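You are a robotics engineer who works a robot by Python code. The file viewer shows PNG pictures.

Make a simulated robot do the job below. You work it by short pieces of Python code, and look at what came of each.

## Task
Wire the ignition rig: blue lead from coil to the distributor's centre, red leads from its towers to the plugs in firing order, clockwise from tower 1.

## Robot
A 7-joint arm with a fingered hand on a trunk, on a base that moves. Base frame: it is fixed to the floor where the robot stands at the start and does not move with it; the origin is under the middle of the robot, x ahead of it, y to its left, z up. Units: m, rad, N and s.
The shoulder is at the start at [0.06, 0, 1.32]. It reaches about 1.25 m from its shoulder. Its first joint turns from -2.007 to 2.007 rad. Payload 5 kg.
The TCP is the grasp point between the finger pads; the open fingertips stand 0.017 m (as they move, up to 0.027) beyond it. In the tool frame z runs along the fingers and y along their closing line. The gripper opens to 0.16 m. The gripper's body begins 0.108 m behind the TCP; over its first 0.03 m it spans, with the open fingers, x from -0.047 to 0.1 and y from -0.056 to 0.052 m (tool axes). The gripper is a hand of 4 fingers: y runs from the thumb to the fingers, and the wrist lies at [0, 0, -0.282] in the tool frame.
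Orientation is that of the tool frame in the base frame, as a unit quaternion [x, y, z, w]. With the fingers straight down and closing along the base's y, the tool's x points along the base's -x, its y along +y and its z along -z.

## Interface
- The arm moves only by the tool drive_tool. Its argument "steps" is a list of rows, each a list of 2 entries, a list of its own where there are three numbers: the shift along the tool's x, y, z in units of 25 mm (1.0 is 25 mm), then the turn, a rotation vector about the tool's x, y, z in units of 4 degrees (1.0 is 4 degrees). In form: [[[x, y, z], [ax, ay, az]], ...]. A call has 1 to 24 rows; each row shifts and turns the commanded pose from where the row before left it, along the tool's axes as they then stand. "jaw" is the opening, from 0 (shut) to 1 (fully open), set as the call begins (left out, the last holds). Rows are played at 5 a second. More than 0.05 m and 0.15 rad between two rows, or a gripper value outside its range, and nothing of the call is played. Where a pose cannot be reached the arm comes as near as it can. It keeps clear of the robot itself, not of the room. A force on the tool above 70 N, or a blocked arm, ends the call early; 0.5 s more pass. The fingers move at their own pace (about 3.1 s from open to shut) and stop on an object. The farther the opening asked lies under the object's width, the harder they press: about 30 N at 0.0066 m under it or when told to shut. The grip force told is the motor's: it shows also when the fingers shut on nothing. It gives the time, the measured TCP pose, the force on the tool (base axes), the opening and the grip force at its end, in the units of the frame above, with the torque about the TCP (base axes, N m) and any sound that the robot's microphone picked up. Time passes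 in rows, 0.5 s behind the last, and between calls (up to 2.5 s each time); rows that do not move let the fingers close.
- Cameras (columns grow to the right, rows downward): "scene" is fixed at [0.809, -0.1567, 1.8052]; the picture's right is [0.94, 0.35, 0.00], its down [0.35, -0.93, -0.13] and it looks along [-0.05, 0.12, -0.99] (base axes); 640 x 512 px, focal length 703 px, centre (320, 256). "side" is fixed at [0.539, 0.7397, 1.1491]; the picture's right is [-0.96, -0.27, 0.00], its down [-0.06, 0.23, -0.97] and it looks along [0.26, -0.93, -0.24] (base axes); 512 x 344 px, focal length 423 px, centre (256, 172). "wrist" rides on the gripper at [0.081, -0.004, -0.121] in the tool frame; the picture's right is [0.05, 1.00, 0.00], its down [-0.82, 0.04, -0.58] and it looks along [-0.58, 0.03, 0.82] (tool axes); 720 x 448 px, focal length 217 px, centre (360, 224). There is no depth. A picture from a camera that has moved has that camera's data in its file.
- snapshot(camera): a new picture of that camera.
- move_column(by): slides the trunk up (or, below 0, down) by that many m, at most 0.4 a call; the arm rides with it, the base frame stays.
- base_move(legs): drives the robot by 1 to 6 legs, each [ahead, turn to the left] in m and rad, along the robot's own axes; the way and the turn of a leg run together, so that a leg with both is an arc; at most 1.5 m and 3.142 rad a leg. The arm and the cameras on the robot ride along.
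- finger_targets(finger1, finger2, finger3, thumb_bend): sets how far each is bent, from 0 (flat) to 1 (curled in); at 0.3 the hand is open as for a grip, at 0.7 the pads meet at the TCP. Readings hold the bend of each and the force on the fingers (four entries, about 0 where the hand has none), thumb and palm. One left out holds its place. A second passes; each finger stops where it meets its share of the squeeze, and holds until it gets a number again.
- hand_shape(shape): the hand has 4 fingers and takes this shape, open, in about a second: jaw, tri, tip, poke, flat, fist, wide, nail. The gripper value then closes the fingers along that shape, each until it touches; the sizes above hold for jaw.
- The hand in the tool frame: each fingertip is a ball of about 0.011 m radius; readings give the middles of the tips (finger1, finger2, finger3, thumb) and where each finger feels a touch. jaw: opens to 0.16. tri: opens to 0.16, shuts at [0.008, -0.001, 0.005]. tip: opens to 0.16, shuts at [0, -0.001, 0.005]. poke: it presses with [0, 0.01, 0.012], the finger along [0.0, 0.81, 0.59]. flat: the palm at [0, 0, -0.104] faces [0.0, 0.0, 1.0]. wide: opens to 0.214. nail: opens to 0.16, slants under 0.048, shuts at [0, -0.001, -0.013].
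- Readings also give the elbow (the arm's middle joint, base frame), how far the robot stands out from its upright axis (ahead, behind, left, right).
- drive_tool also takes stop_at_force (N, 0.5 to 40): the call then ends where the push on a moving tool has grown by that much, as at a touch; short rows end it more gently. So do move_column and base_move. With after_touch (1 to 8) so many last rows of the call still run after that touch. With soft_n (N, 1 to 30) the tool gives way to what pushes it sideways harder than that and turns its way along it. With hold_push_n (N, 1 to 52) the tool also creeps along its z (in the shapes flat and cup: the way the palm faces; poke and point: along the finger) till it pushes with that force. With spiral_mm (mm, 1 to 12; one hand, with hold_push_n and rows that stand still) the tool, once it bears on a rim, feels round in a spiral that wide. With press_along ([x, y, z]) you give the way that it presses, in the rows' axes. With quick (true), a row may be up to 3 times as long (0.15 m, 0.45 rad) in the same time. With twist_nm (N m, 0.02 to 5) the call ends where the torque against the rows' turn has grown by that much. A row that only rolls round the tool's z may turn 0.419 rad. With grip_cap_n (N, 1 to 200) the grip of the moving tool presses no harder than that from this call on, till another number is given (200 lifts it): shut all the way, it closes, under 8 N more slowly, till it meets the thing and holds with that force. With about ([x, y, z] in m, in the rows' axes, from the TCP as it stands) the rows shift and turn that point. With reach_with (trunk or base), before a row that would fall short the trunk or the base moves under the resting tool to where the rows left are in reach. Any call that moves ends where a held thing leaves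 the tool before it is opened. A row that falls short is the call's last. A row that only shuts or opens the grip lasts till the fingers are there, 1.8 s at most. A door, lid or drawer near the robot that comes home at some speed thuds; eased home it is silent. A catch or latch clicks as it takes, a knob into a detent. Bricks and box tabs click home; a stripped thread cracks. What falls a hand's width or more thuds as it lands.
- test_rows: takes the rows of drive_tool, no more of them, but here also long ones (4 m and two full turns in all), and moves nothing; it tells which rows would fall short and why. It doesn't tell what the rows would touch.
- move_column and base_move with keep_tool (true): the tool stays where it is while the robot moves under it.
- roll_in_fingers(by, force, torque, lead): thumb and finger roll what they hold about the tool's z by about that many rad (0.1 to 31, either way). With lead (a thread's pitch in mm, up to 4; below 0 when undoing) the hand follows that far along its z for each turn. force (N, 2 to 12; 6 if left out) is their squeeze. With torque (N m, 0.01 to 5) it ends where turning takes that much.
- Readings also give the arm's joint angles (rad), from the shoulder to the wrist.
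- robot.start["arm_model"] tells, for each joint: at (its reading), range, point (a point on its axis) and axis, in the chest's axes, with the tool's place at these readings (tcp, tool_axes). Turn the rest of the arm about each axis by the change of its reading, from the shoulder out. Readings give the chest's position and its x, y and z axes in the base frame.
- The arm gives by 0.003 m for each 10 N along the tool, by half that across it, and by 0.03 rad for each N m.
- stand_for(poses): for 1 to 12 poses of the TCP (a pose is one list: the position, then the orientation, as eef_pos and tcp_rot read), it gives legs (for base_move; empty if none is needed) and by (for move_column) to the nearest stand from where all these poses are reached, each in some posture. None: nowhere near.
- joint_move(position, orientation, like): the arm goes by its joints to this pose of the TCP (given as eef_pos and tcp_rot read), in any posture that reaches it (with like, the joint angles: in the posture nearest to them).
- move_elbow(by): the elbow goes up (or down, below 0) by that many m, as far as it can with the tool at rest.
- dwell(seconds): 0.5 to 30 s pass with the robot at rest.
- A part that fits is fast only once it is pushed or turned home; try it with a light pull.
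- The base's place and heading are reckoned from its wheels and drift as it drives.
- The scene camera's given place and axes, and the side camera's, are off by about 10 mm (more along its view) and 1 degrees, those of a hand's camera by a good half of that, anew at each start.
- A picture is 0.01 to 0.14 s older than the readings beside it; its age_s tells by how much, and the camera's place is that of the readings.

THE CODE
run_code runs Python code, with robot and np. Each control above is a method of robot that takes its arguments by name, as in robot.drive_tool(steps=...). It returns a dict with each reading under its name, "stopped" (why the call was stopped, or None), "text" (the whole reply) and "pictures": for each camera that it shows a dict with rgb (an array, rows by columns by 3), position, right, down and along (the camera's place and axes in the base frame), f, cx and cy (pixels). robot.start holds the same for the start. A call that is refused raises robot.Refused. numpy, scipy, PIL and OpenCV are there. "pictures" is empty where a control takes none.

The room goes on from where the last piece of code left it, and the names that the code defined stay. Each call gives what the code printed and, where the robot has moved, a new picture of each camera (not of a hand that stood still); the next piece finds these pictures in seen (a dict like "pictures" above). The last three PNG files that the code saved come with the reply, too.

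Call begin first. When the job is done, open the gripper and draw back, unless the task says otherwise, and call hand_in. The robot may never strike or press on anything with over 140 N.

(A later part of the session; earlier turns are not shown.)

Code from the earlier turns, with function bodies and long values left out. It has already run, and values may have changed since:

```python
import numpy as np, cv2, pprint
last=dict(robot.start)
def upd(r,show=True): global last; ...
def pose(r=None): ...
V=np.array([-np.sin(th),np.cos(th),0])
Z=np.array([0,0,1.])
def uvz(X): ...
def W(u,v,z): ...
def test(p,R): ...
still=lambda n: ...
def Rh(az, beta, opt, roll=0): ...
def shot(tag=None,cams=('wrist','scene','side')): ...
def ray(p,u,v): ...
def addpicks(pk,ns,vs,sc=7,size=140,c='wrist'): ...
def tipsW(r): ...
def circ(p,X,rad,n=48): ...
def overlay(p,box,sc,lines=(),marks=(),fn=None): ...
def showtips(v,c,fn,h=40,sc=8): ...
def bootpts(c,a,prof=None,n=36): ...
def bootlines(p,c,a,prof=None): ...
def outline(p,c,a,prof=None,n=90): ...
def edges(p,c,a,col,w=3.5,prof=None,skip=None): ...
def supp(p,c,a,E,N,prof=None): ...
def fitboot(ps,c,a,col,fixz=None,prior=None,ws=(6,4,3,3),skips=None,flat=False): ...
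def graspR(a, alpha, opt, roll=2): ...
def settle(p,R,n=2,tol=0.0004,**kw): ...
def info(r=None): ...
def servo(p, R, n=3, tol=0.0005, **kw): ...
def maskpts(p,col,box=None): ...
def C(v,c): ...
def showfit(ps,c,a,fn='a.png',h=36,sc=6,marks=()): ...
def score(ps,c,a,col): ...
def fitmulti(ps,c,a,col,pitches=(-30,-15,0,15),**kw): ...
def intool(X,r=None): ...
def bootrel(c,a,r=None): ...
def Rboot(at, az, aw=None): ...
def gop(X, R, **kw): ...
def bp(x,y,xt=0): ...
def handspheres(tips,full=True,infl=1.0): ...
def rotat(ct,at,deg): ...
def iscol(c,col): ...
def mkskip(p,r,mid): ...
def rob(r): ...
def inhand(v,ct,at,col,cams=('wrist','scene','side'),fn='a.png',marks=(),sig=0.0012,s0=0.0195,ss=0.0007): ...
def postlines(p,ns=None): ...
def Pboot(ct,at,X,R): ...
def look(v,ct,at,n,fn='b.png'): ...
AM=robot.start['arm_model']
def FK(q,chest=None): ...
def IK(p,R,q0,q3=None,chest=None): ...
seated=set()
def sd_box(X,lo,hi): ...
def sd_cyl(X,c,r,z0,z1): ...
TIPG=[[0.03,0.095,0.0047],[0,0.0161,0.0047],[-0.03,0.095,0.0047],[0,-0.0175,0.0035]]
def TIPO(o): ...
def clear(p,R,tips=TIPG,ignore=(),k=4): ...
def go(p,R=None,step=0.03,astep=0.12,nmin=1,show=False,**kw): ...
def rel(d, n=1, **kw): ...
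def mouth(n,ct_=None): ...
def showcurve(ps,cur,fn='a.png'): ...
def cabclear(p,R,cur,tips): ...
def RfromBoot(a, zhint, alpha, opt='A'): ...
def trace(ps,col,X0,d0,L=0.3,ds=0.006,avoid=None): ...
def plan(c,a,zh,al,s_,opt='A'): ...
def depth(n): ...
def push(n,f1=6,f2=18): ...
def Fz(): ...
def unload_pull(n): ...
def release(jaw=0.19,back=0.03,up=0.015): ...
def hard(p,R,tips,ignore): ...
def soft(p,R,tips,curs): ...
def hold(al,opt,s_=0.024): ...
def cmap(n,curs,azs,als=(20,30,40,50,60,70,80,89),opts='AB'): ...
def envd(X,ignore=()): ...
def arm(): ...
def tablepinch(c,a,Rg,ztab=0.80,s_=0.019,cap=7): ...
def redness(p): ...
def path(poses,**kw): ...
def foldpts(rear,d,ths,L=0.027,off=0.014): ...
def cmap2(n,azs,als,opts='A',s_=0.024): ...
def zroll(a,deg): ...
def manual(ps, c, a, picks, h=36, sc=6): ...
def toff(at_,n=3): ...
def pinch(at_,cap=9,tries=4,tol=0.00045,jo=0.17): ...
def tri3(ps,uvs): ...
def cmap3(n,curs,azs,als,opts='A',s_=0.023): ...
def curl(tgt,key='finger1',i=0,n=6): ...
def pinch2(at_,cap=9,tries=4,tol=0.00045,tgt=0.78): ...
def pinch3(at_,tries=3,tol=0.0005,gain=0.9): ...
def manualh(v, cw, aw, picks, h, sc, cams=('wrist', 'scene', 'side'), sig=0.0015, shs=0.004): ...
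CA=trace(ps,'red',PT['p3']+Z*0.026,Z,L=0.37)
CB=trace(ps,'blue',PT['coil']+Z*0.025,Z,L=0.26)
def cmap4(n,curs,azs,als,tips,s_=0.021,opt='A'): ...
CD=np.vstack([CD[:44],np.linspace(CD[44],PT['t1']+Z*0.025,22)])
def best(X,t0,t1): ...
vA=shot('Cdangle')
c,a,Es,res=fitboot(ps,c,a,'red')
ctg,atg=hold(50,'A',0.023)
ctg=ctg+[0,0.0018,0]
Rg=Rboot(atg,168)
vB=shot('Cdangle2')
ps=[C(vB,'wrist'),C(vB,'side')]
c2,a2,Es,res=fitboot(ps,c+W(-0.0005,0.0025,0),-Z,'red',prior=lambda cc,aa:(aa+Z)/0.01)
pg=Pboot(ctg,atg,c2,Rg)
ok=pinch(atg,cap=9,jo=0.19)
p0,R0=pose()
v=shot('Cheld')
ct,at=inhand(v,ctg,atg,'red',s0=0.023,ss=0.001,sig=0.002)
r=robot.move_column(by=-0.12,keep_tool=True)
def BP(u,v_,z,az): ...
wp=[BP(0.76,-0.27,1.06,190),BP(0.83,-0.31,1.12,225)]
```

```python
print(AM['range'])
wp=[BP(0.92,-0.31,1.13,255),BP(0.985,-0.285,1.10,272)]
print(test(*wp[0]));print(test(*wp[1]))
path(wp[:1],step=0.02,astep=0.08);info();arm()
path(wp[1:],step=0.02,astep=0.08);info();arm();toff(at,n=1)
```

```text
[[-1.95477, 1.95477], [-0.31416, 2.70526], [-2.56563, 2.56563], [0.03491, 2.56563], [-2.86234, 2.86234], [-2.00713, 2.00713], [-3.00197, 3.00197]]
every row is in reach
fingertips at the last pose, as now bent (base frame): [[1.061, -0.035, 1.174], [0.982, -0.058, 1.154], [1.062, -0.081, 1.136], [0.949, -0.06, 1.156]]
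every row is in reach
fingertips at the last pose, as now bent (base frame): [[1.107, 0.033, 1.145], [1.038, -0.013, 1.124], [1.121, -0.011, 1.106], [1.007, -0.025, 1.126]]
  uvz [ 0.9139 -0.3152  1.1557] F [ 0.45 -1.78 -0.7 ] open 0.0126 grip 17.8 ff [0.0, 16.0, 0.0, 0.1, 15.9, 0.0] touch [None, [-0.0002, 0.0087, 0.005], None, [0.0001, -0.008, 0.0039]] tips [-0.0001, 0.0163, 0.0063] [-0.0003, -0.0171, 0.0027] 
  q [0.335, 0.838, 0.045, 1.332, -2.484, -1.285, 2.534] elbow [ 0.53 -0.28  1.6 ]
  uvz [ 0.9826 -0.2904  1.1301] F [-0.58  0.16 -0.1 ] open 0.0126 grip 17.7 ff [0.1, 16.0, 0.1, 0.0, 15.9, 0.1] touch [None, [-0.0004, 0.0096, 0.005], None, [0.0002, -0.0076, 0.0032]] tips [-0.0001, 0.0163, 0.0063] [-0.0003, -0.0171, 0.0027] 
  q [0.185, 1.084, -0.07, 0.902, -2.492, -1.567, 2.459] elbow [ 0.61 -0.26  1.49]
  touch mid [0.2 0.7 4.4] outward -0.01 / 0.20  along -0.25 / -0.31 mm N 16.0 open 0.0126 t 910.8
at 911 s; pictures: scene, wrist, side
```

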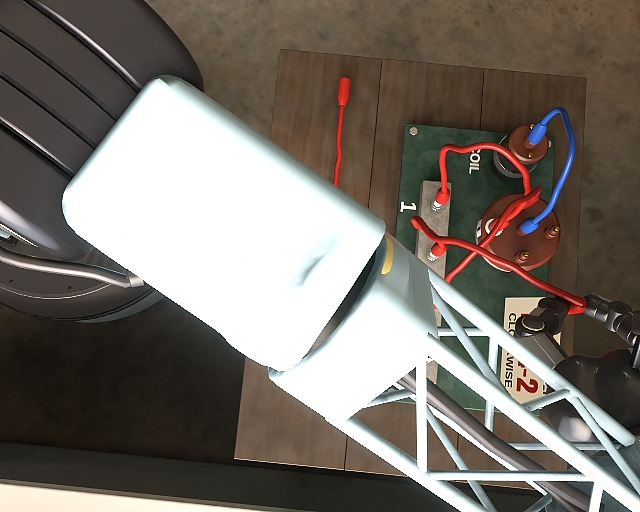

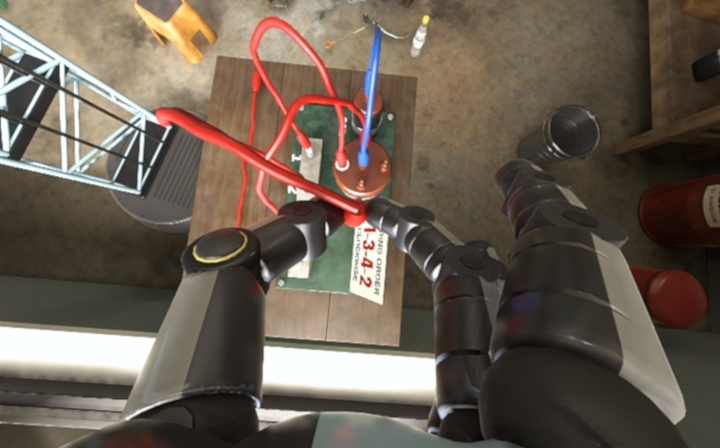

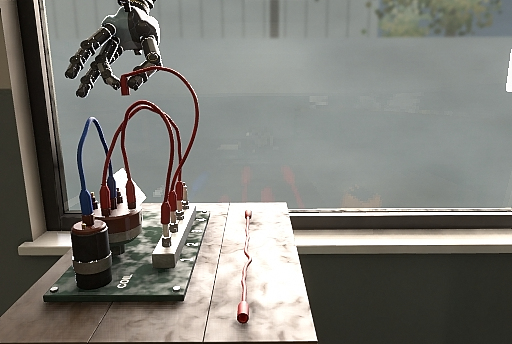

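```python
path([BP(0.991,-0.265,1.04,277),BP(0.991,-0.24,0.965,277)],step=0.012,astep=0.06,stop_at_force=5);info();arm();toff(at,n=1)
v=shot('tS1');ct2,at2=inhand(v,ct,at,'red',s0=0.023,ss=0.001,sig=0.002);look(v,ct2,at2,'tS')
```

```text
uvz [ 0.9886 -0.2438  0.9903] F [-0.07  0.12 -0.3 ] open 0.0126 grip 17.9 ff [0.0, 15.9, 0.0, 0.1, 15.8, 0.0] touch [None, [0.0005, 0.0091, 0.0046], None, [0.0004, -0.0079, 0.0044]] tips [-0.0001, 0.0163, 0.0063] [-0.0003, -0.0171, 0.0027] 
  q [0.103, 1.241, -0.134, 0.899, -2.438, -1.478, 2.33] elbow [ 0.64 -0.23  1.41]
  touch mid [0.8 1.  4.6] outward 0.58 / 0.80  along -0.56 / -0.61 mm N 16.0 open 0.0126 t 917.5
  n [36, 25, 45] [0.12, 0.12, 0.4] world [ 0.9874 -0.2419  0.9642] [-0.0173  0.0127 -0.9998] fixed-cam shift [ 0.0004 -0.0008  0.0002]
  boot in tool [-0.0153 -0.0011  0.0217] [-0.6294 -0.0187  0.7769] s=23.0 mm off y -0.2, outward -1.1 mm alpha 51.0
  mouth - bead (uvz, mm) [ -3.9 -31.   36.4] axis [-0.0173  0.0127 -0.9998]
at 918 s; pictures: scene, wrist, side, a.png, b.png
```

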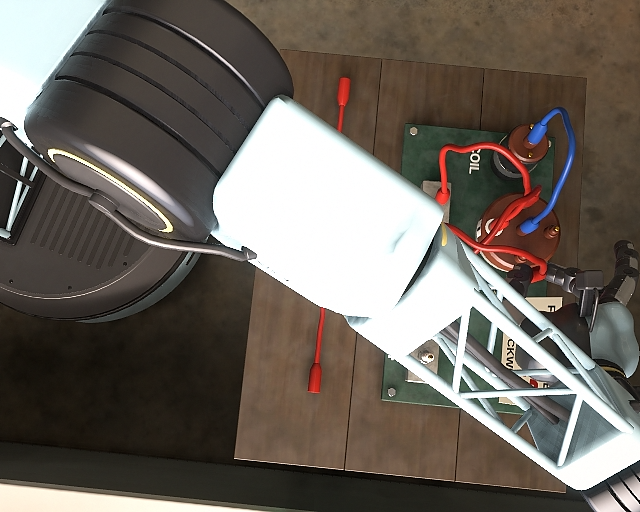

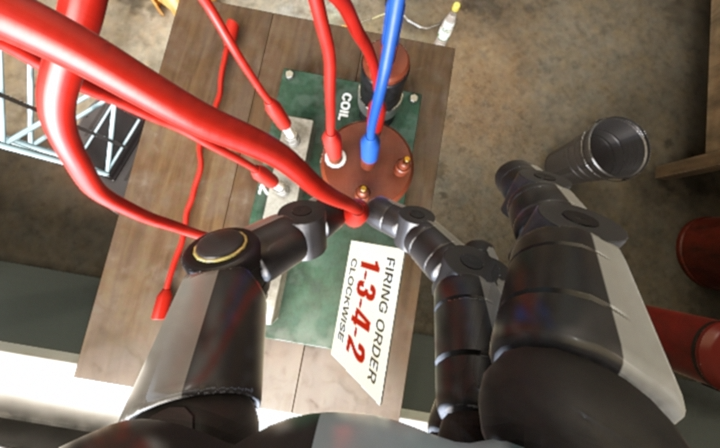

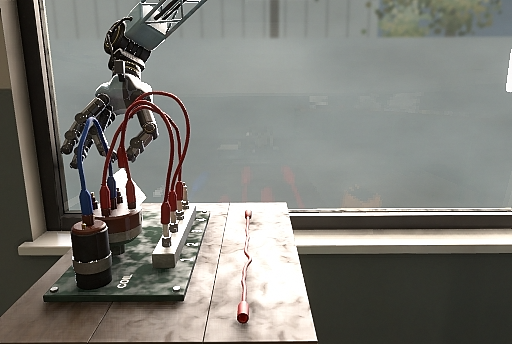

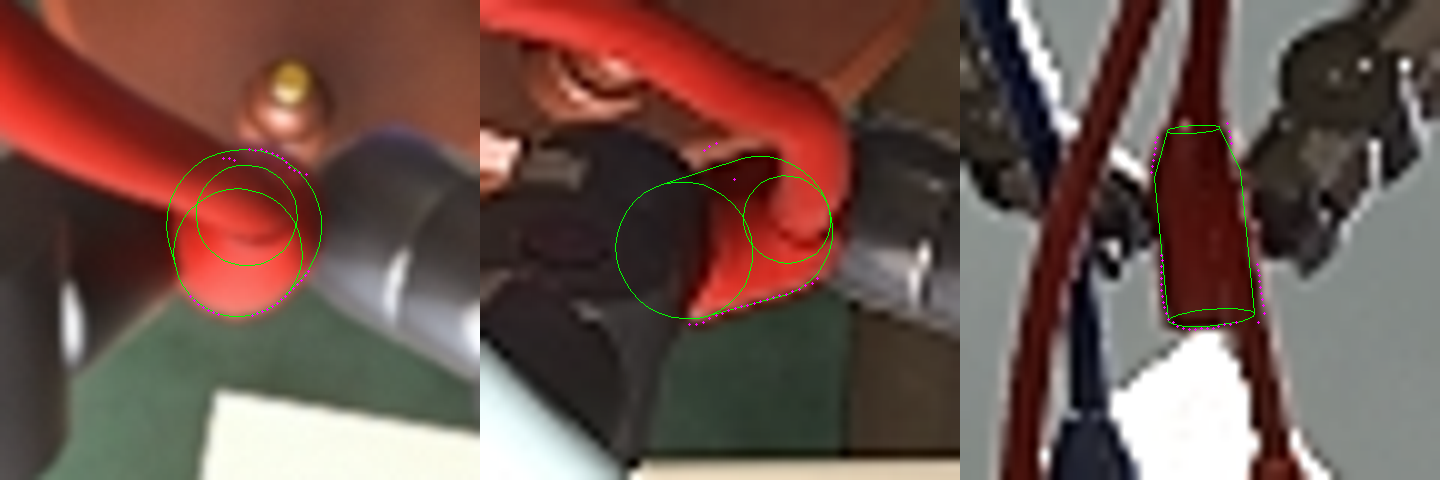

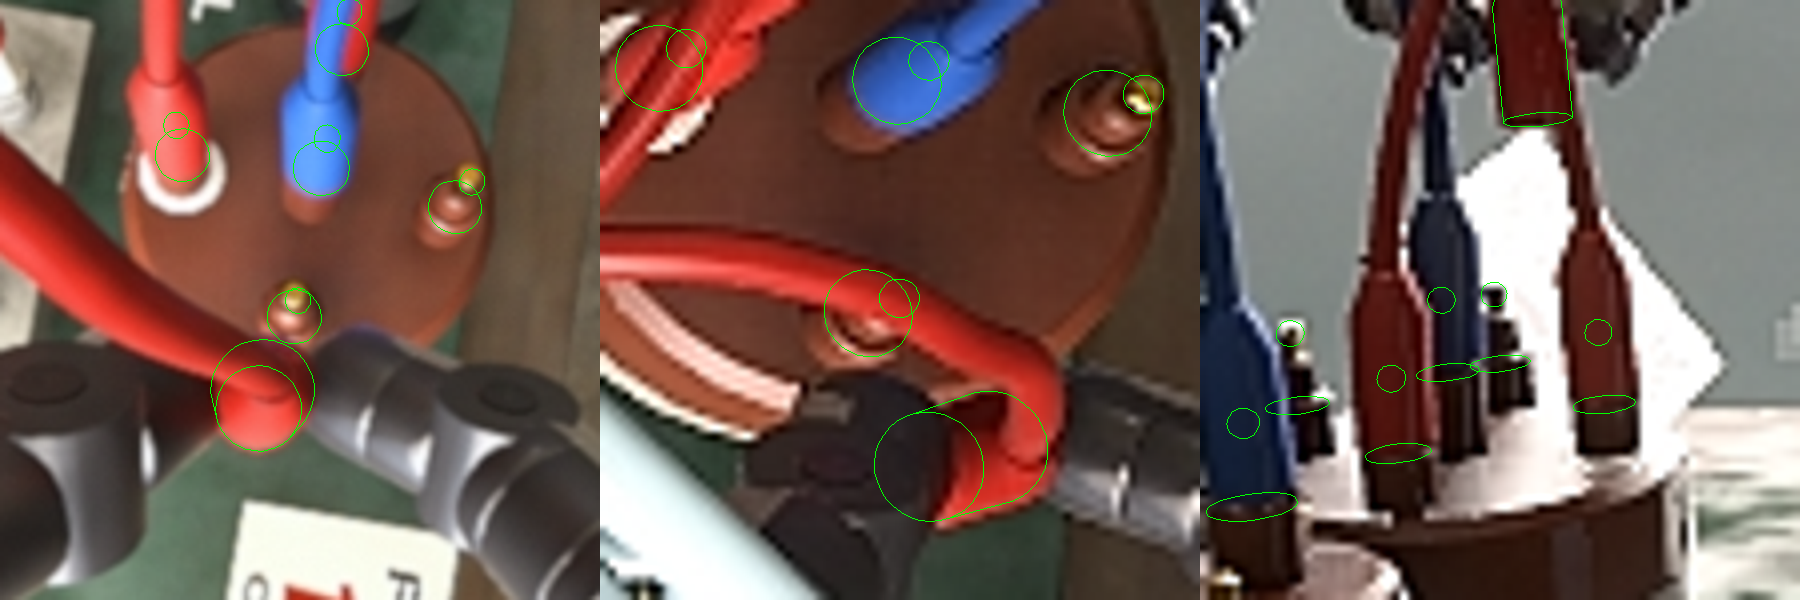

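```python
ct,at=ct2,at2
rel(W(0.0036,0.0312,-0.012),4,stop_at_force=4);rel(W(0,0,-0.012),3,stop_at_force=3);info()
v=shot('tS2');ct2,at2=inhand(v,ct,at,'red',s0=0.023,ss=0.001,sig=0.002);look(v,ct2,at2,'tS')
```

```text
uvz [ 0.993  -0.2122  0.967 ] F [-0.23 -0.46 -0.7 ] open 0.0126 grip 17.9 ff [0.0, 16.0, 0.0, 0.0, 15.8, 0.0] touch [None, [-0.0005, 0.0092, 0.0057], None, [0.0, -0.0088, 0.0035]] tips [-0.0001, 0.0163, 0.0063] [-0.0003, -0.0171, 0.0027] 
  n [32, 35, 22] [0.24, 0.5, 0.32] world [ 0.9925 -0.2108  0.9404] [ 0.007   0.0535 -0.9985] fixed-cam shift [-0.0002 -0.0006 -0.0001]
  boot in tool [-0.0154  0.0005  0.022 ] [-0.6001  0.0107  0.7999] s=23.3 mm off y 0.8, outward -1.8 mm alpha 53.1
  mouth - bead (uvz, mm) [ 1.3  0.2 12.6] axis [ 0.007   0.0535 -0.9985]
at 922 s; pictures: scene, wrist, side, a.png, b.png
```

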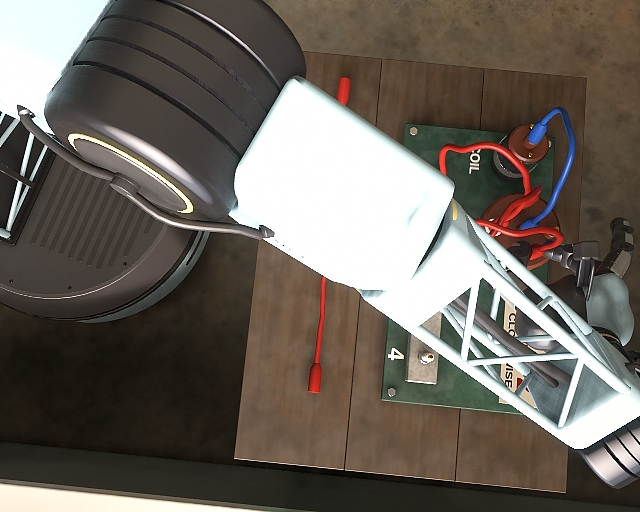

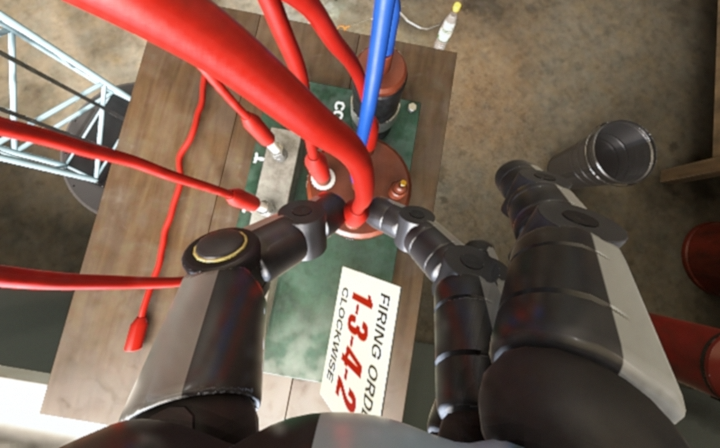

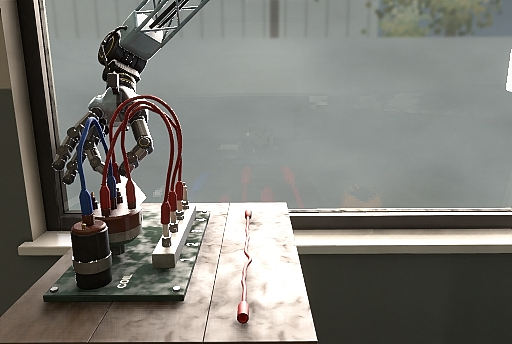

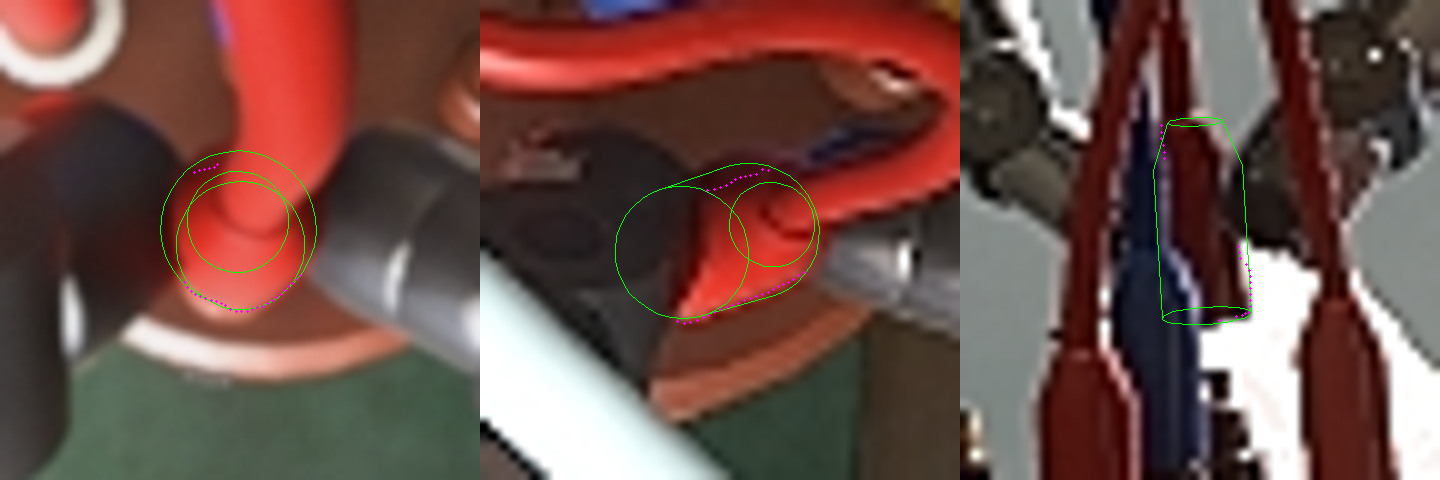

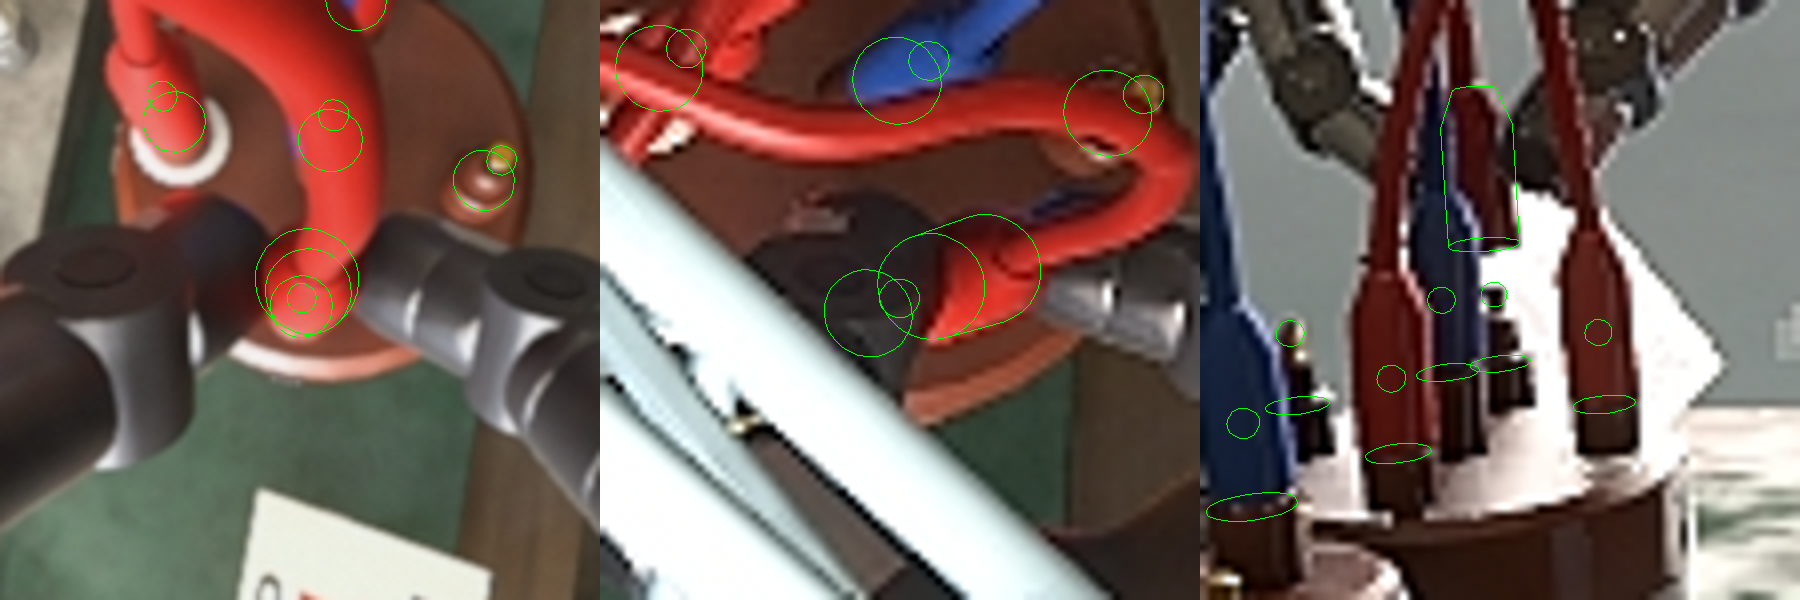

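```python
ct,at=ct2,at2
rel(W(-0.0015,0.0004,-0.004),2);mouth('tS')
ok=push('tS');print(ok)
```

```text
  mouth - bead [-0.9  0.6  8.2]
  uvz [ 0.9914 -0.2122  0.9462] F [ 0.77 -0.21  1.  ] open 0.0126 grip 17.5 ff [0.0, 17.0, 0.0, 0.0, 16.1, 0.0] touch [None, [0.0001, 0.0091, 0.0051], None, [0.0003, -0.0065, 0.0045]] tips [-0.0001, 0.0163, 0.0063] [-0.0003, -0.0171, 0.0027] stopped in row 14: the force on the tool changed by as much as was asked; the commanded pose now lies on the row's line, as far along as the tool got
  mouth - bead [ 0.4  1.2 -8.4]
  >> heard snap
  uvz [ 0.9918 -0.2121  0.9397] F [-2.13  1.31 13.7 ] open 0.0129 grip 17.9 ff [0.0, 17.9, 0.0, 0.1, 19.6, 0.0] touch [None, [-0.0002, 0.0089, 0.0048], None, [-0.0004, -0.007, 0.0034]] tips [-0.0001, 0.0163, 0.0063] [-0.0003, -0.0171, 0.0027] 
   heard snap
  mouth - bead [  0.9   1.3 -14.9]
True
at 929 s; pictures: scene, wrist, side
```

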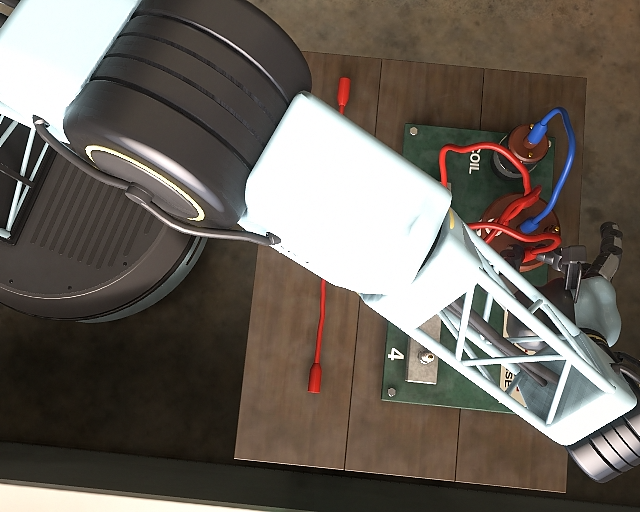

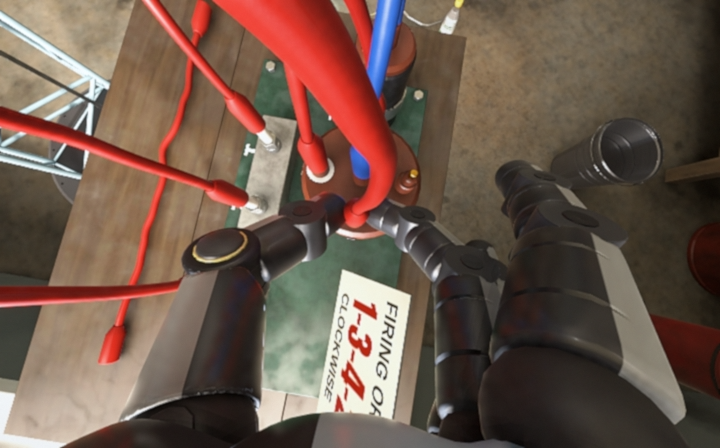

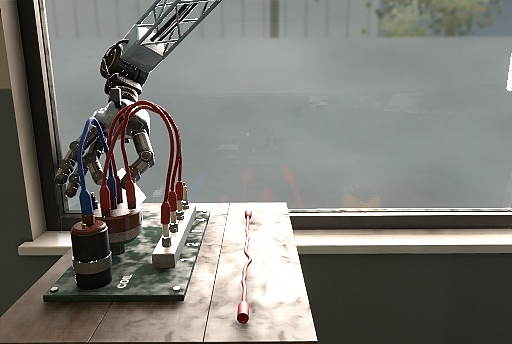

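```python
ok=unload_pull('tS')
if ok:
    seated.add('tS');release(jaw=0.17,back=0.035,up=0.008)
    p0,R0=pose();go(p0+W(0.0,-0.03,0.04),R0,step=0.012,stop_at_force=5);info();arm()
v=shot('tSdone')
```

```text
uvz [ 0.9903 -0.2122  0.9403] F [-0.59  0.62  3.58] open 0.0128 grip 18.5 ff [0.0, 17.5, 0.1, 0.1, 18.2, 0.1] touch [None, [0.0001, 0.0087, 0.0056], None, [0.0004, -0.0066, 0.0041]] tips [-0.0001, 0.0163, 0.0063] [-0.0003, -0.0171, 0.0027] 
  uvz [ 0.9903 -0.2122  0.9404] F [-0.21  0.34  1.23] open 0.0128 grip 18.0 ff [0.0, 17.3, 0.0, 0.0, 17.4, 0.1] touch [None, [-0.0001, 0.0086, 0.0046], None, [-0.0006, -0.0069, 0.0037]] tips [-0.0001, 0.0163, 0.0063] [-0.0003, -0.0171, 0.0027] 
  uvz [ 0.9904 -0.2122  0.9407] F [ 0.07 -0.15 -1.31] open 0.0123 grip 18.3 ff [0.0, 16.3, 0.1, 0.0, 16.0, 0.1] touch [None, [0.0002, 0.0092, 0.0052], None, [0.0007, -0.0074, 0.0044]] tips [-0.0001, 0.0163, 0.0063] [-0.0004, -0.0168, 0.0037] 
  uvz [ 0.9908 -0.2124  0.941 ] F [-0.27 -0.23 -4.28] open 0.0123 grip 17.6 ff [0.1, 15.7, 0.1, 0.1, 15.9, 0.1] touch [None, [0.0003, 0.0077, 0.0054], None, [-0.0007, -0.0081, 0.0036]] tips [-0.0001, 0.0163, 0.0063] [-0.0004, -0.0168, 0.0037] 
  mouth - bead [ -0.2   0.9 -13.6]
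  holds a pull: True
  uvz [ 0.9902 -0.2126  0.9418] F [ 0.63 -0.2   0.11] open 0.0286 grip 0.0 ff [0.0, 0.0, 0.0, 0.1, 0.0, 0.1] touch None tips [-0.0002, 0.0247, 0.0064] [-0.0005, -0.0264, 0.0046] 
  uvz [ 0.9932 -0.2353  0.9753] F [1.04 0.03 0.2 ] open 0.0286 grip 0.1 ff [0.1, 0.0, 0.1, 0.1, 0.0, 0.0] touch None tips [-0.0002, 0.0247, 0.0064] [-0.0005, -0.0264, 0.0046] 
  uvz [ 0.9936 -0.267   1.0168] F [-0.08 -0.29  0.2 ] open 0.0286 grip 0.0 ff [0.0, 0.0, 0.0, 0.0, 0.0, 0.0] touch None tips [-0.0002, 0.0247, 0.0064] [-0.0005, -0.0264, 0.0046] 
  q [0.12, 1.25, -0.147, 0.827, -2.44, -1.541, 2.349] elbow [ 0.64 -0.24  1.42]
at 940 s; pictures: scene, wrist, side
```

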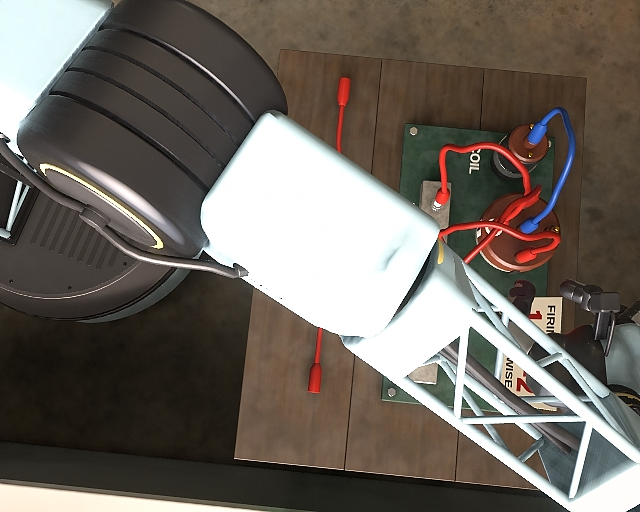

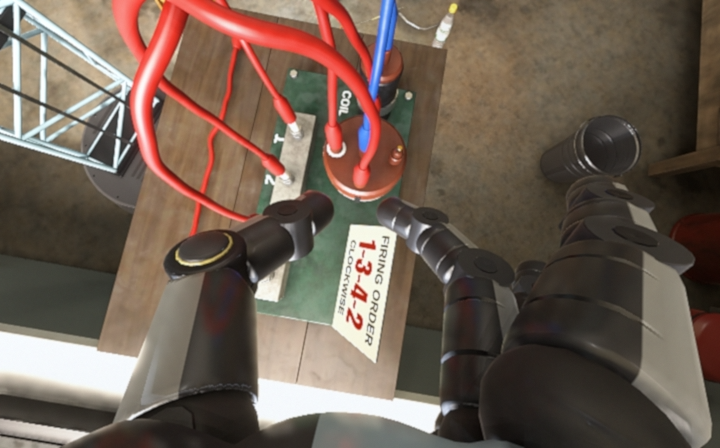

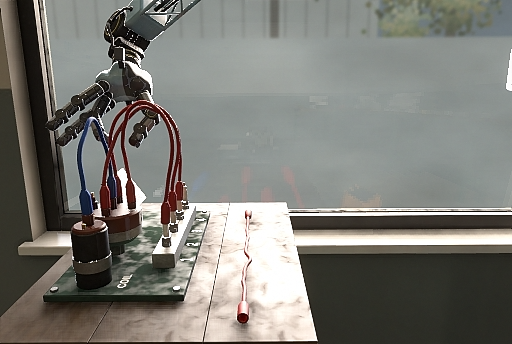

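```python
vS=v
path([(W(0.985,-0.33,1.08),Rh(270,38,'up')),(W(0.90,-0.39,1.09),Rh(240,32,'up')),(W(0.78,-0.40,1.03),Rh(215,22,'up'))],step=0.025,astep=0.1);info();arm()
v=shot('afterC')
a=-V
for opt in 'AB':
    Rg=graspR(a,0,opt,0);print(opt,uvz(Rg[:,0]),uvz(Rg[:,1]),test(W(0.743,-0.395,0.83),Rg)[:400]);print(clear(W(0.743,-0.395,0.815),Rg,TIPO(0.026)))
    print(IK(W(0.743,-0.395,0.83),Rg,np.array(last['joint angles']))[0].round(2),IK(W(0.743,-0.575,0.83),Rg,np.array(last['joint angles']))[0].round(2))
```

```text
uvz [ 0.7785 -0.3986  1.0298] F [-1.11  0.1   0.5 ] open 0.0286 grip 0.0 ff [0.0, 0.1, 0.1, 0.0, 0.0, 0.0] touch None tips [-0.0002, 0.0247, 0.0064] [-0.0005, -0.0264, 0.0046] 
  q [0.141, 0.726, -0.358, 1.864, -2.14, -0.738, 2.615] elbow [ 0.52 -0.21  1.64]
A [0. 1. 0.] [1. 0. 0.] every row is in reach
fingertips at the last pose, as now bent (base frame): [[0.934, -0.125, 0.844], [0.846, -0.18, 0.823], [0.95, -0.183, 0.844], [0.797, -0.193, 0.825]]
block -13 table -1 p4 7 board 7
[ 0.07  1.03 -0.28  1.78 -2.51 -0.42  2.07] [ 0.25  1.16 -0.37  1.44 -2.55 -0.65  1.98]
B [ 0. -1.  0.] [-1.  0.  0.] would fall short: row 2, 3, 4, 5 (row 2: joint 7 at its end (1 is at the shoulder); short by 0.02 m and 0.209 rad; another posture of the arm reaches the last pose; with reach_with the robot looks for a place from which the rows are in reach)
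fingertips at the last pose, as now bent (base frame): [[0.711, -0.248, 0.844], [0.798, -0.193, 0.823], [0.695, -0.19, 0.843], [0.847, -0.18, 0.825]]
table -1 board 42 block 50 p4 72
[-0.25  1.19 -0.71  1.78 -1.92 -0.7   4.82] [ 0.01  1.31 -0.79  1.44 -2.03 -0.87  4.84]
at 944 s; pictures: scene, wrist, side
```

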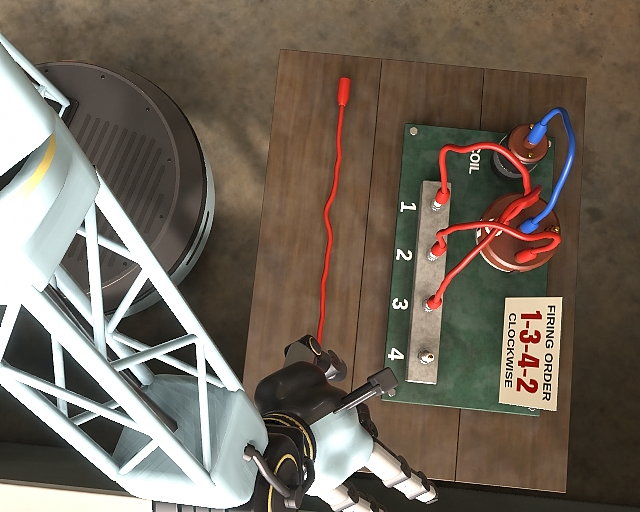

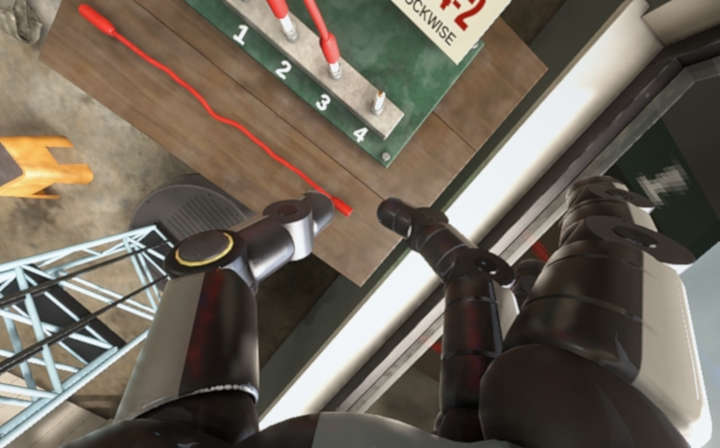

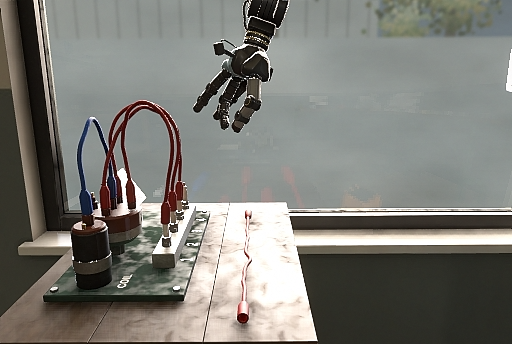

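```python
vC=v
upd(robot.hand_shape(shape='jaw'),False)
Rg=graspR(-V,0,'A',0)
upd(robot.drive_tool(steps=still(8),jaw=0.2),False)
go(W(0.743,-0.395,0.97),Rg,step=0.02,astep=0.1);go(W(0.743,-0.398,0.87),Rg,step=0.02);info();arm();print(last['fingertips'])
v=shot('r3top');ps=[C(v,'wrist'),C(vA,'scene')]
c,a,Es,res=fitboot(ps,W(0.743,-0.414,0.8083),-V,'red',fixz=0.8083,flat=True);print(uvz(c),uvz(a),res)
showfit(ps,c,a,h=30,sc=8)
```

```text
uvz [ 0.7417 -0.3983  0.8705] F [0.08 0.29 1.2 ] open 0.0333 grip 0.1 ff [0.0, 0.0, 0.1, 0.0, 0.1, 0.1] touch None tips [-0.0002, 0.0277, 0.0064] [-0.0004, -0.0283, 0.0042] 
  q [-0.014, 0.988, -0.403, 1.799, -2.412, -0.51, 2.0] elbow [ 0.61 -0.18  1.54]
[[0.0303, 0.027, 0.0068], [-0.0002, 0.0277, 0.0064], [-0.0301, 0.027, 0.0057], [-0.0004, -0.0283, 0.0042]]
[ 0.7434 -0.4137  0.8081] [ 0.001  -1.     -0.0012] [0.73, 0.39]
at 954 s; pictures: scene, wrist, side, a.png
```

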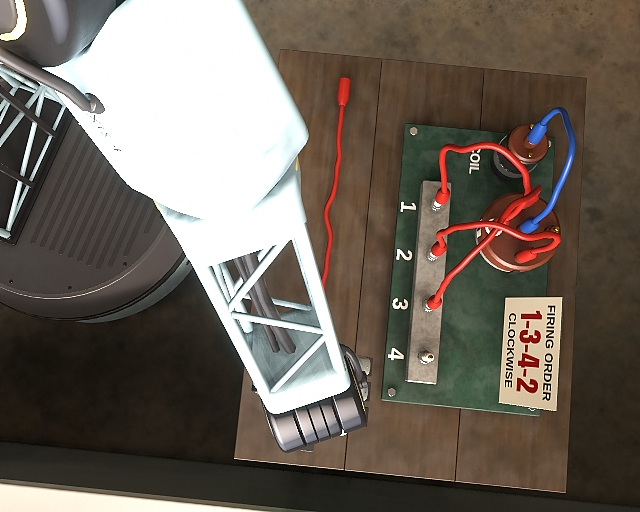

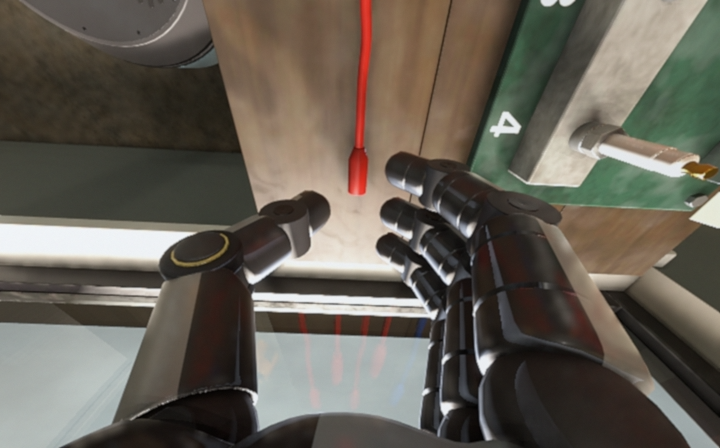

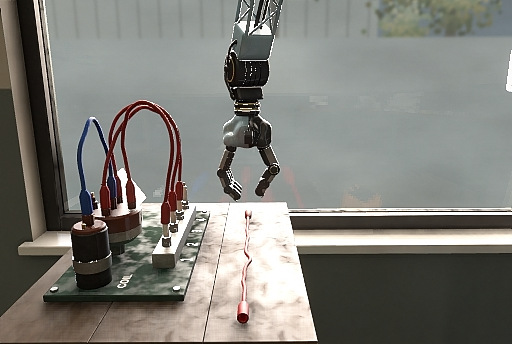

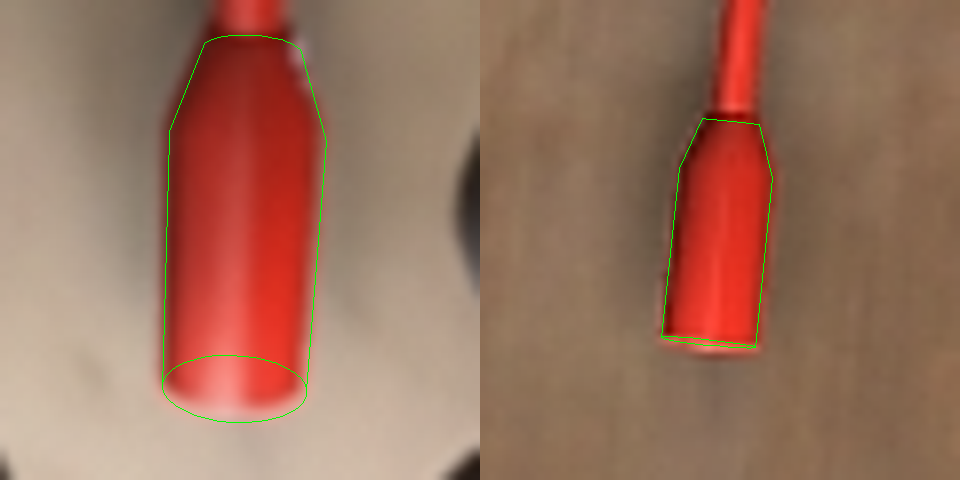

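```python
Rg=graspR(a,0,'A',0)
tablepinch(c,a,Rg,s_=0.016,cap=10)
print(last['fingertips'])
rel(W(0,0,0.013),4);info()
```

```text
uvz [ 0.7439 -0.3988  0.819 ] F [-0.58  0.16  1.4 ] open 0.0251 grip 0.1 ff [0.8, 0.1, 0.6, 0.1, 0.1, 0.0] touch [[0.0323, 0.0226, 0.0186], None, [-0.0277, 0.0225, 0.0192], None] tips [0.0, 0.023, 0.0061] [0.0006, -0.0257, 0.0035] stopped in row 7: the force on the tool changed by as much as was asked; the commanded pose now lies on the row's line, as far along as the tool got
  uvz [ 0.744  -0.3989  0.819 ] F [-0.16  0.04  0.67] open 0.0117 grip 9.6 ff [0.2, 5.7, 0.1, 0.0, 5.8, 0.0] touch [None, [0.0006, 0.011, 0.0107], None, [-0.0001, -0.0059, 0.0051]] tips [-0.0009, 0.0185, 0.0073] [-0.0003, -0.0157, 0.0026] 
[[0.0303, 0.013, 0.0046], [-0.0009, 0.0185, 0.0073], [-0.0304, 0.011, 0.0051], [-0.0003, -0.0157, 0.0026]]
  uvz [ 0.7433 -0.398   0.8313] F [-0.65  0.28  0.2 ] open 0.0082 grip 0.2 ff [0.0, 0.0, 0.0, 0.0, 0.0, 0.1] touch None tips [0.0009, 0.0121, 0.0048] [0.0003, -0.0102, 0.0004]
at 962 s; pictures: scene, wrist, side
```

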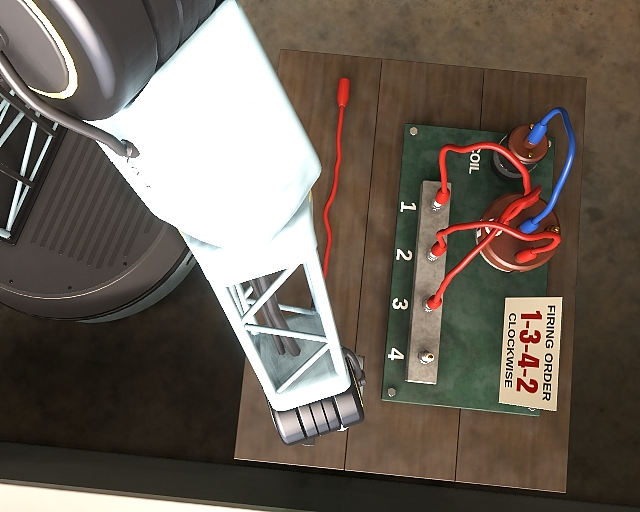

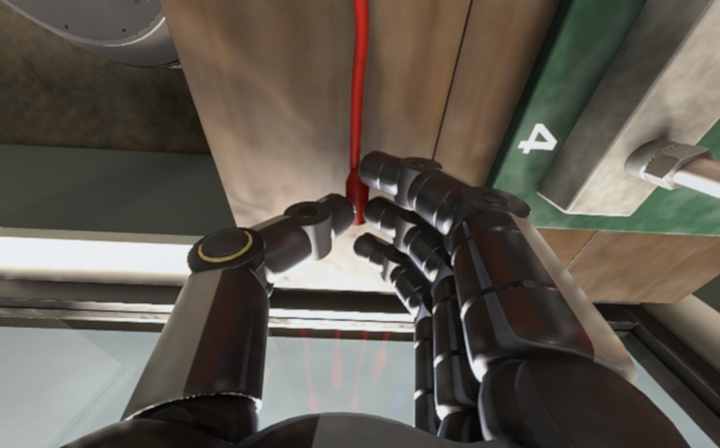

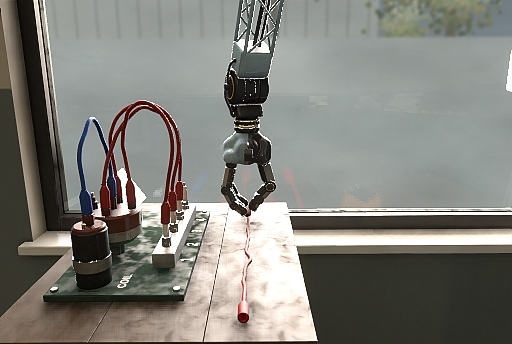

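```python
upd(robot.drive_tool(steps=still(4),jaw=0.18),False)
rel(W(0,0,0.02),2)
v=shot('r3top2');ps=[C(v,'wrist')]
c,a,Es,res=fitboot(ps,c,a,'red',fixz=0.8083,flat=True);print(uvz(c),uvz(a),res)
showfit(ps,c,a,h=30,sc=8)
Rg=graspR(-V,0,'A',0)
tablepinch(c,a,Rg,s_=0.016,cap=7)
if last['finger forces'][1]>2:
    rel(W(0,-0.08,0),12,stop_at_force=6);info()
```

```text
[ 0.7415 -0.4141  0.8082] [-0.0047 -1.     -0.0007] [0.67]
  uvz [ 0.7427 -0.3993  0.8185] F [0.2  0.36 1.1 ] open 0.0269 grip 0.1 ff [0.2, 0.0, 0.1, 0.0, 0.3, 0.0] touch [None, None, None, [0.0046, -0.029, 0.0184]] tips [0.0, 0.0232, 0.0062] [0.0003, -0.0256, 0.0039] stopped in row 6: the force on the tool changed by as much as was asked; the commanded pose now lies on the row's line, as far along as the tool got
  uvz [ 0.7427 -0.3994  0.8189] F [-0.54  0.16  0.91] open 0.012 grip 7.2 ff [0.2, 3.8, 0.0, 0.0, 4.2, 0.0] touch [None, [-0.0007, 0.0098, 0.0101], None, [0.0003, -0.0071, 0.0068]] tips [0.0005, 0.0177, 0.0076] [0.0006, -0.0174, 0.0028] 
  uvz [ 0.7403 -0.4812  0.819 ] F [-0.24  0.27  1.4 ] open 0.0121 grip 6.8 ff [0.4, 3.5, 0.0, 0.1, 4.0, 0.1] touch [[0.0263, 0.0049, 0.0092], [0.0004, 0.0093, 0.0095], None, [-0.0001, -0.0054, 0.0047]] tips [-0.0002, 0.0189, 0.006] [0.0006, -0.0174, 0.0028]
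at 973 s; pictures: scene, wrist, side, a.png
```

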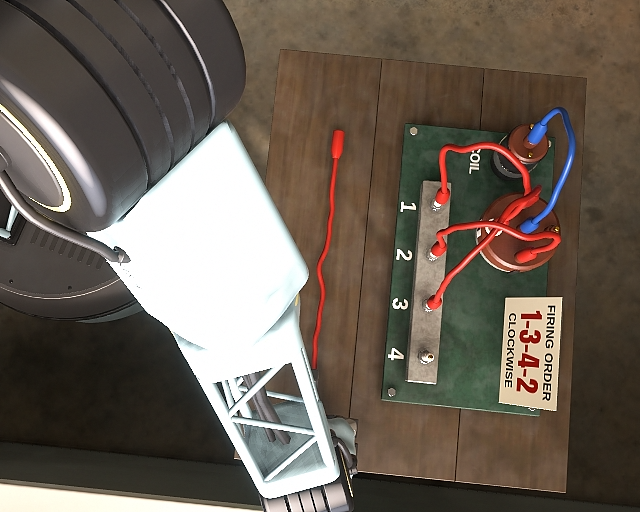

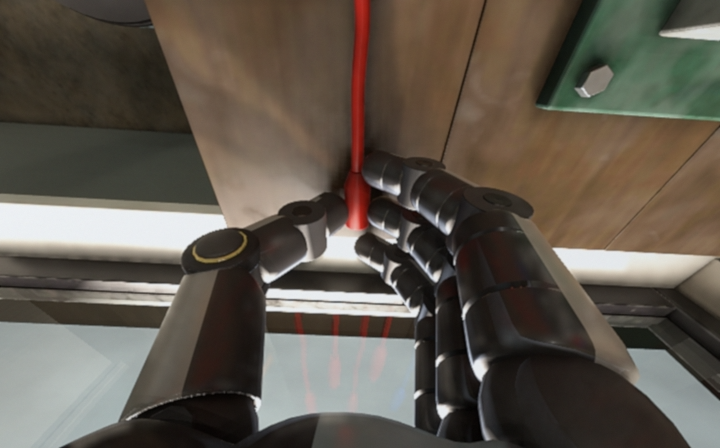

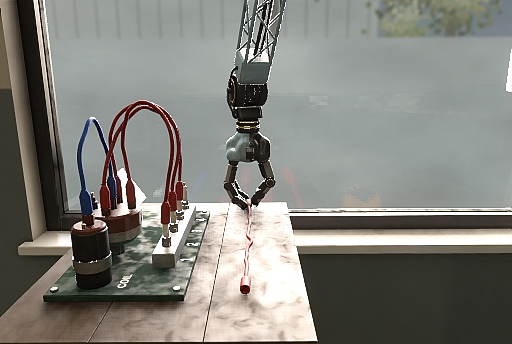

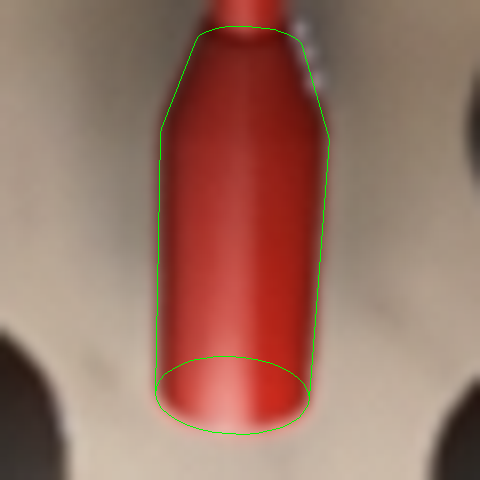

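```python
upd(robot.drive_tool(steps=still(4),jaw=0.2),False)
rel(W(0,0,0.05),3)
upd(robot.hand_shape(shape='tip'),False)
upd(robot.drive_tool(steps=still(12),jaw=0.17),False)
rel(W(0,0,-0.015),2)
v=shot('r3top3');ps=[C(v,'wrist')]
c,a,Es,res=fitboot(ps,c+W(-0.001,-0.081,0),-V,'red',fixz=0.8083,flat=True);print(uvz(c),uvz(a),res)
showfit(ps,c,a,h=30,sc=8)
Rg=graspR(a,0,'A',0)
tablepinch(c,a,Rg)
print(last['fingertips'])
```

```text
[ 0.7409 -0.495   0.8081] [ 0.0011 -1.     -0.0006] [0.75]
  uvz [ 0.7414 -0.4774  0.8187] F [-0.13 -0.48  0.4 ] open 0.0262 grip 0.0 ff [0.0, 0.1, 0.1, 0.0, 0.9, 0.0] touch [None, None, None, [-0.0001, -0.0281, 0.0188]] tips [-0.0008, 0.0226, 0.0063] [-0.0004, -0.025, 0.0041] stopped in row 7: the force on the tool changed by as much as was asked; the commanded pose now lies on the row's line, as far along as the tool got
  uvz [ 0.7414 -0.4774  0.8186] F [-0.34  0.03  0.61] open 0.0144 grip 7.1 ff [0.0, 5.0, 0.1, 0.0, 5.2, 0.0] touch [None, [0.0004, 0.0072, 0.0072], None, [0.0003, -0.0097, 0.0074]] tips [-0.0001, 0.0145, 0.0058] [-0.0007, -0.0193, 0.0036] 
[[0.0303, 0.1015, 0.0021], [-0.0001, 0.0145, 0.0058], [-0.0299, 0.1001, 0.0028], [-0.0007, -0.0193, 0.0036]]
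at 990 s; pictures: scene, wrist, side, a.png
```

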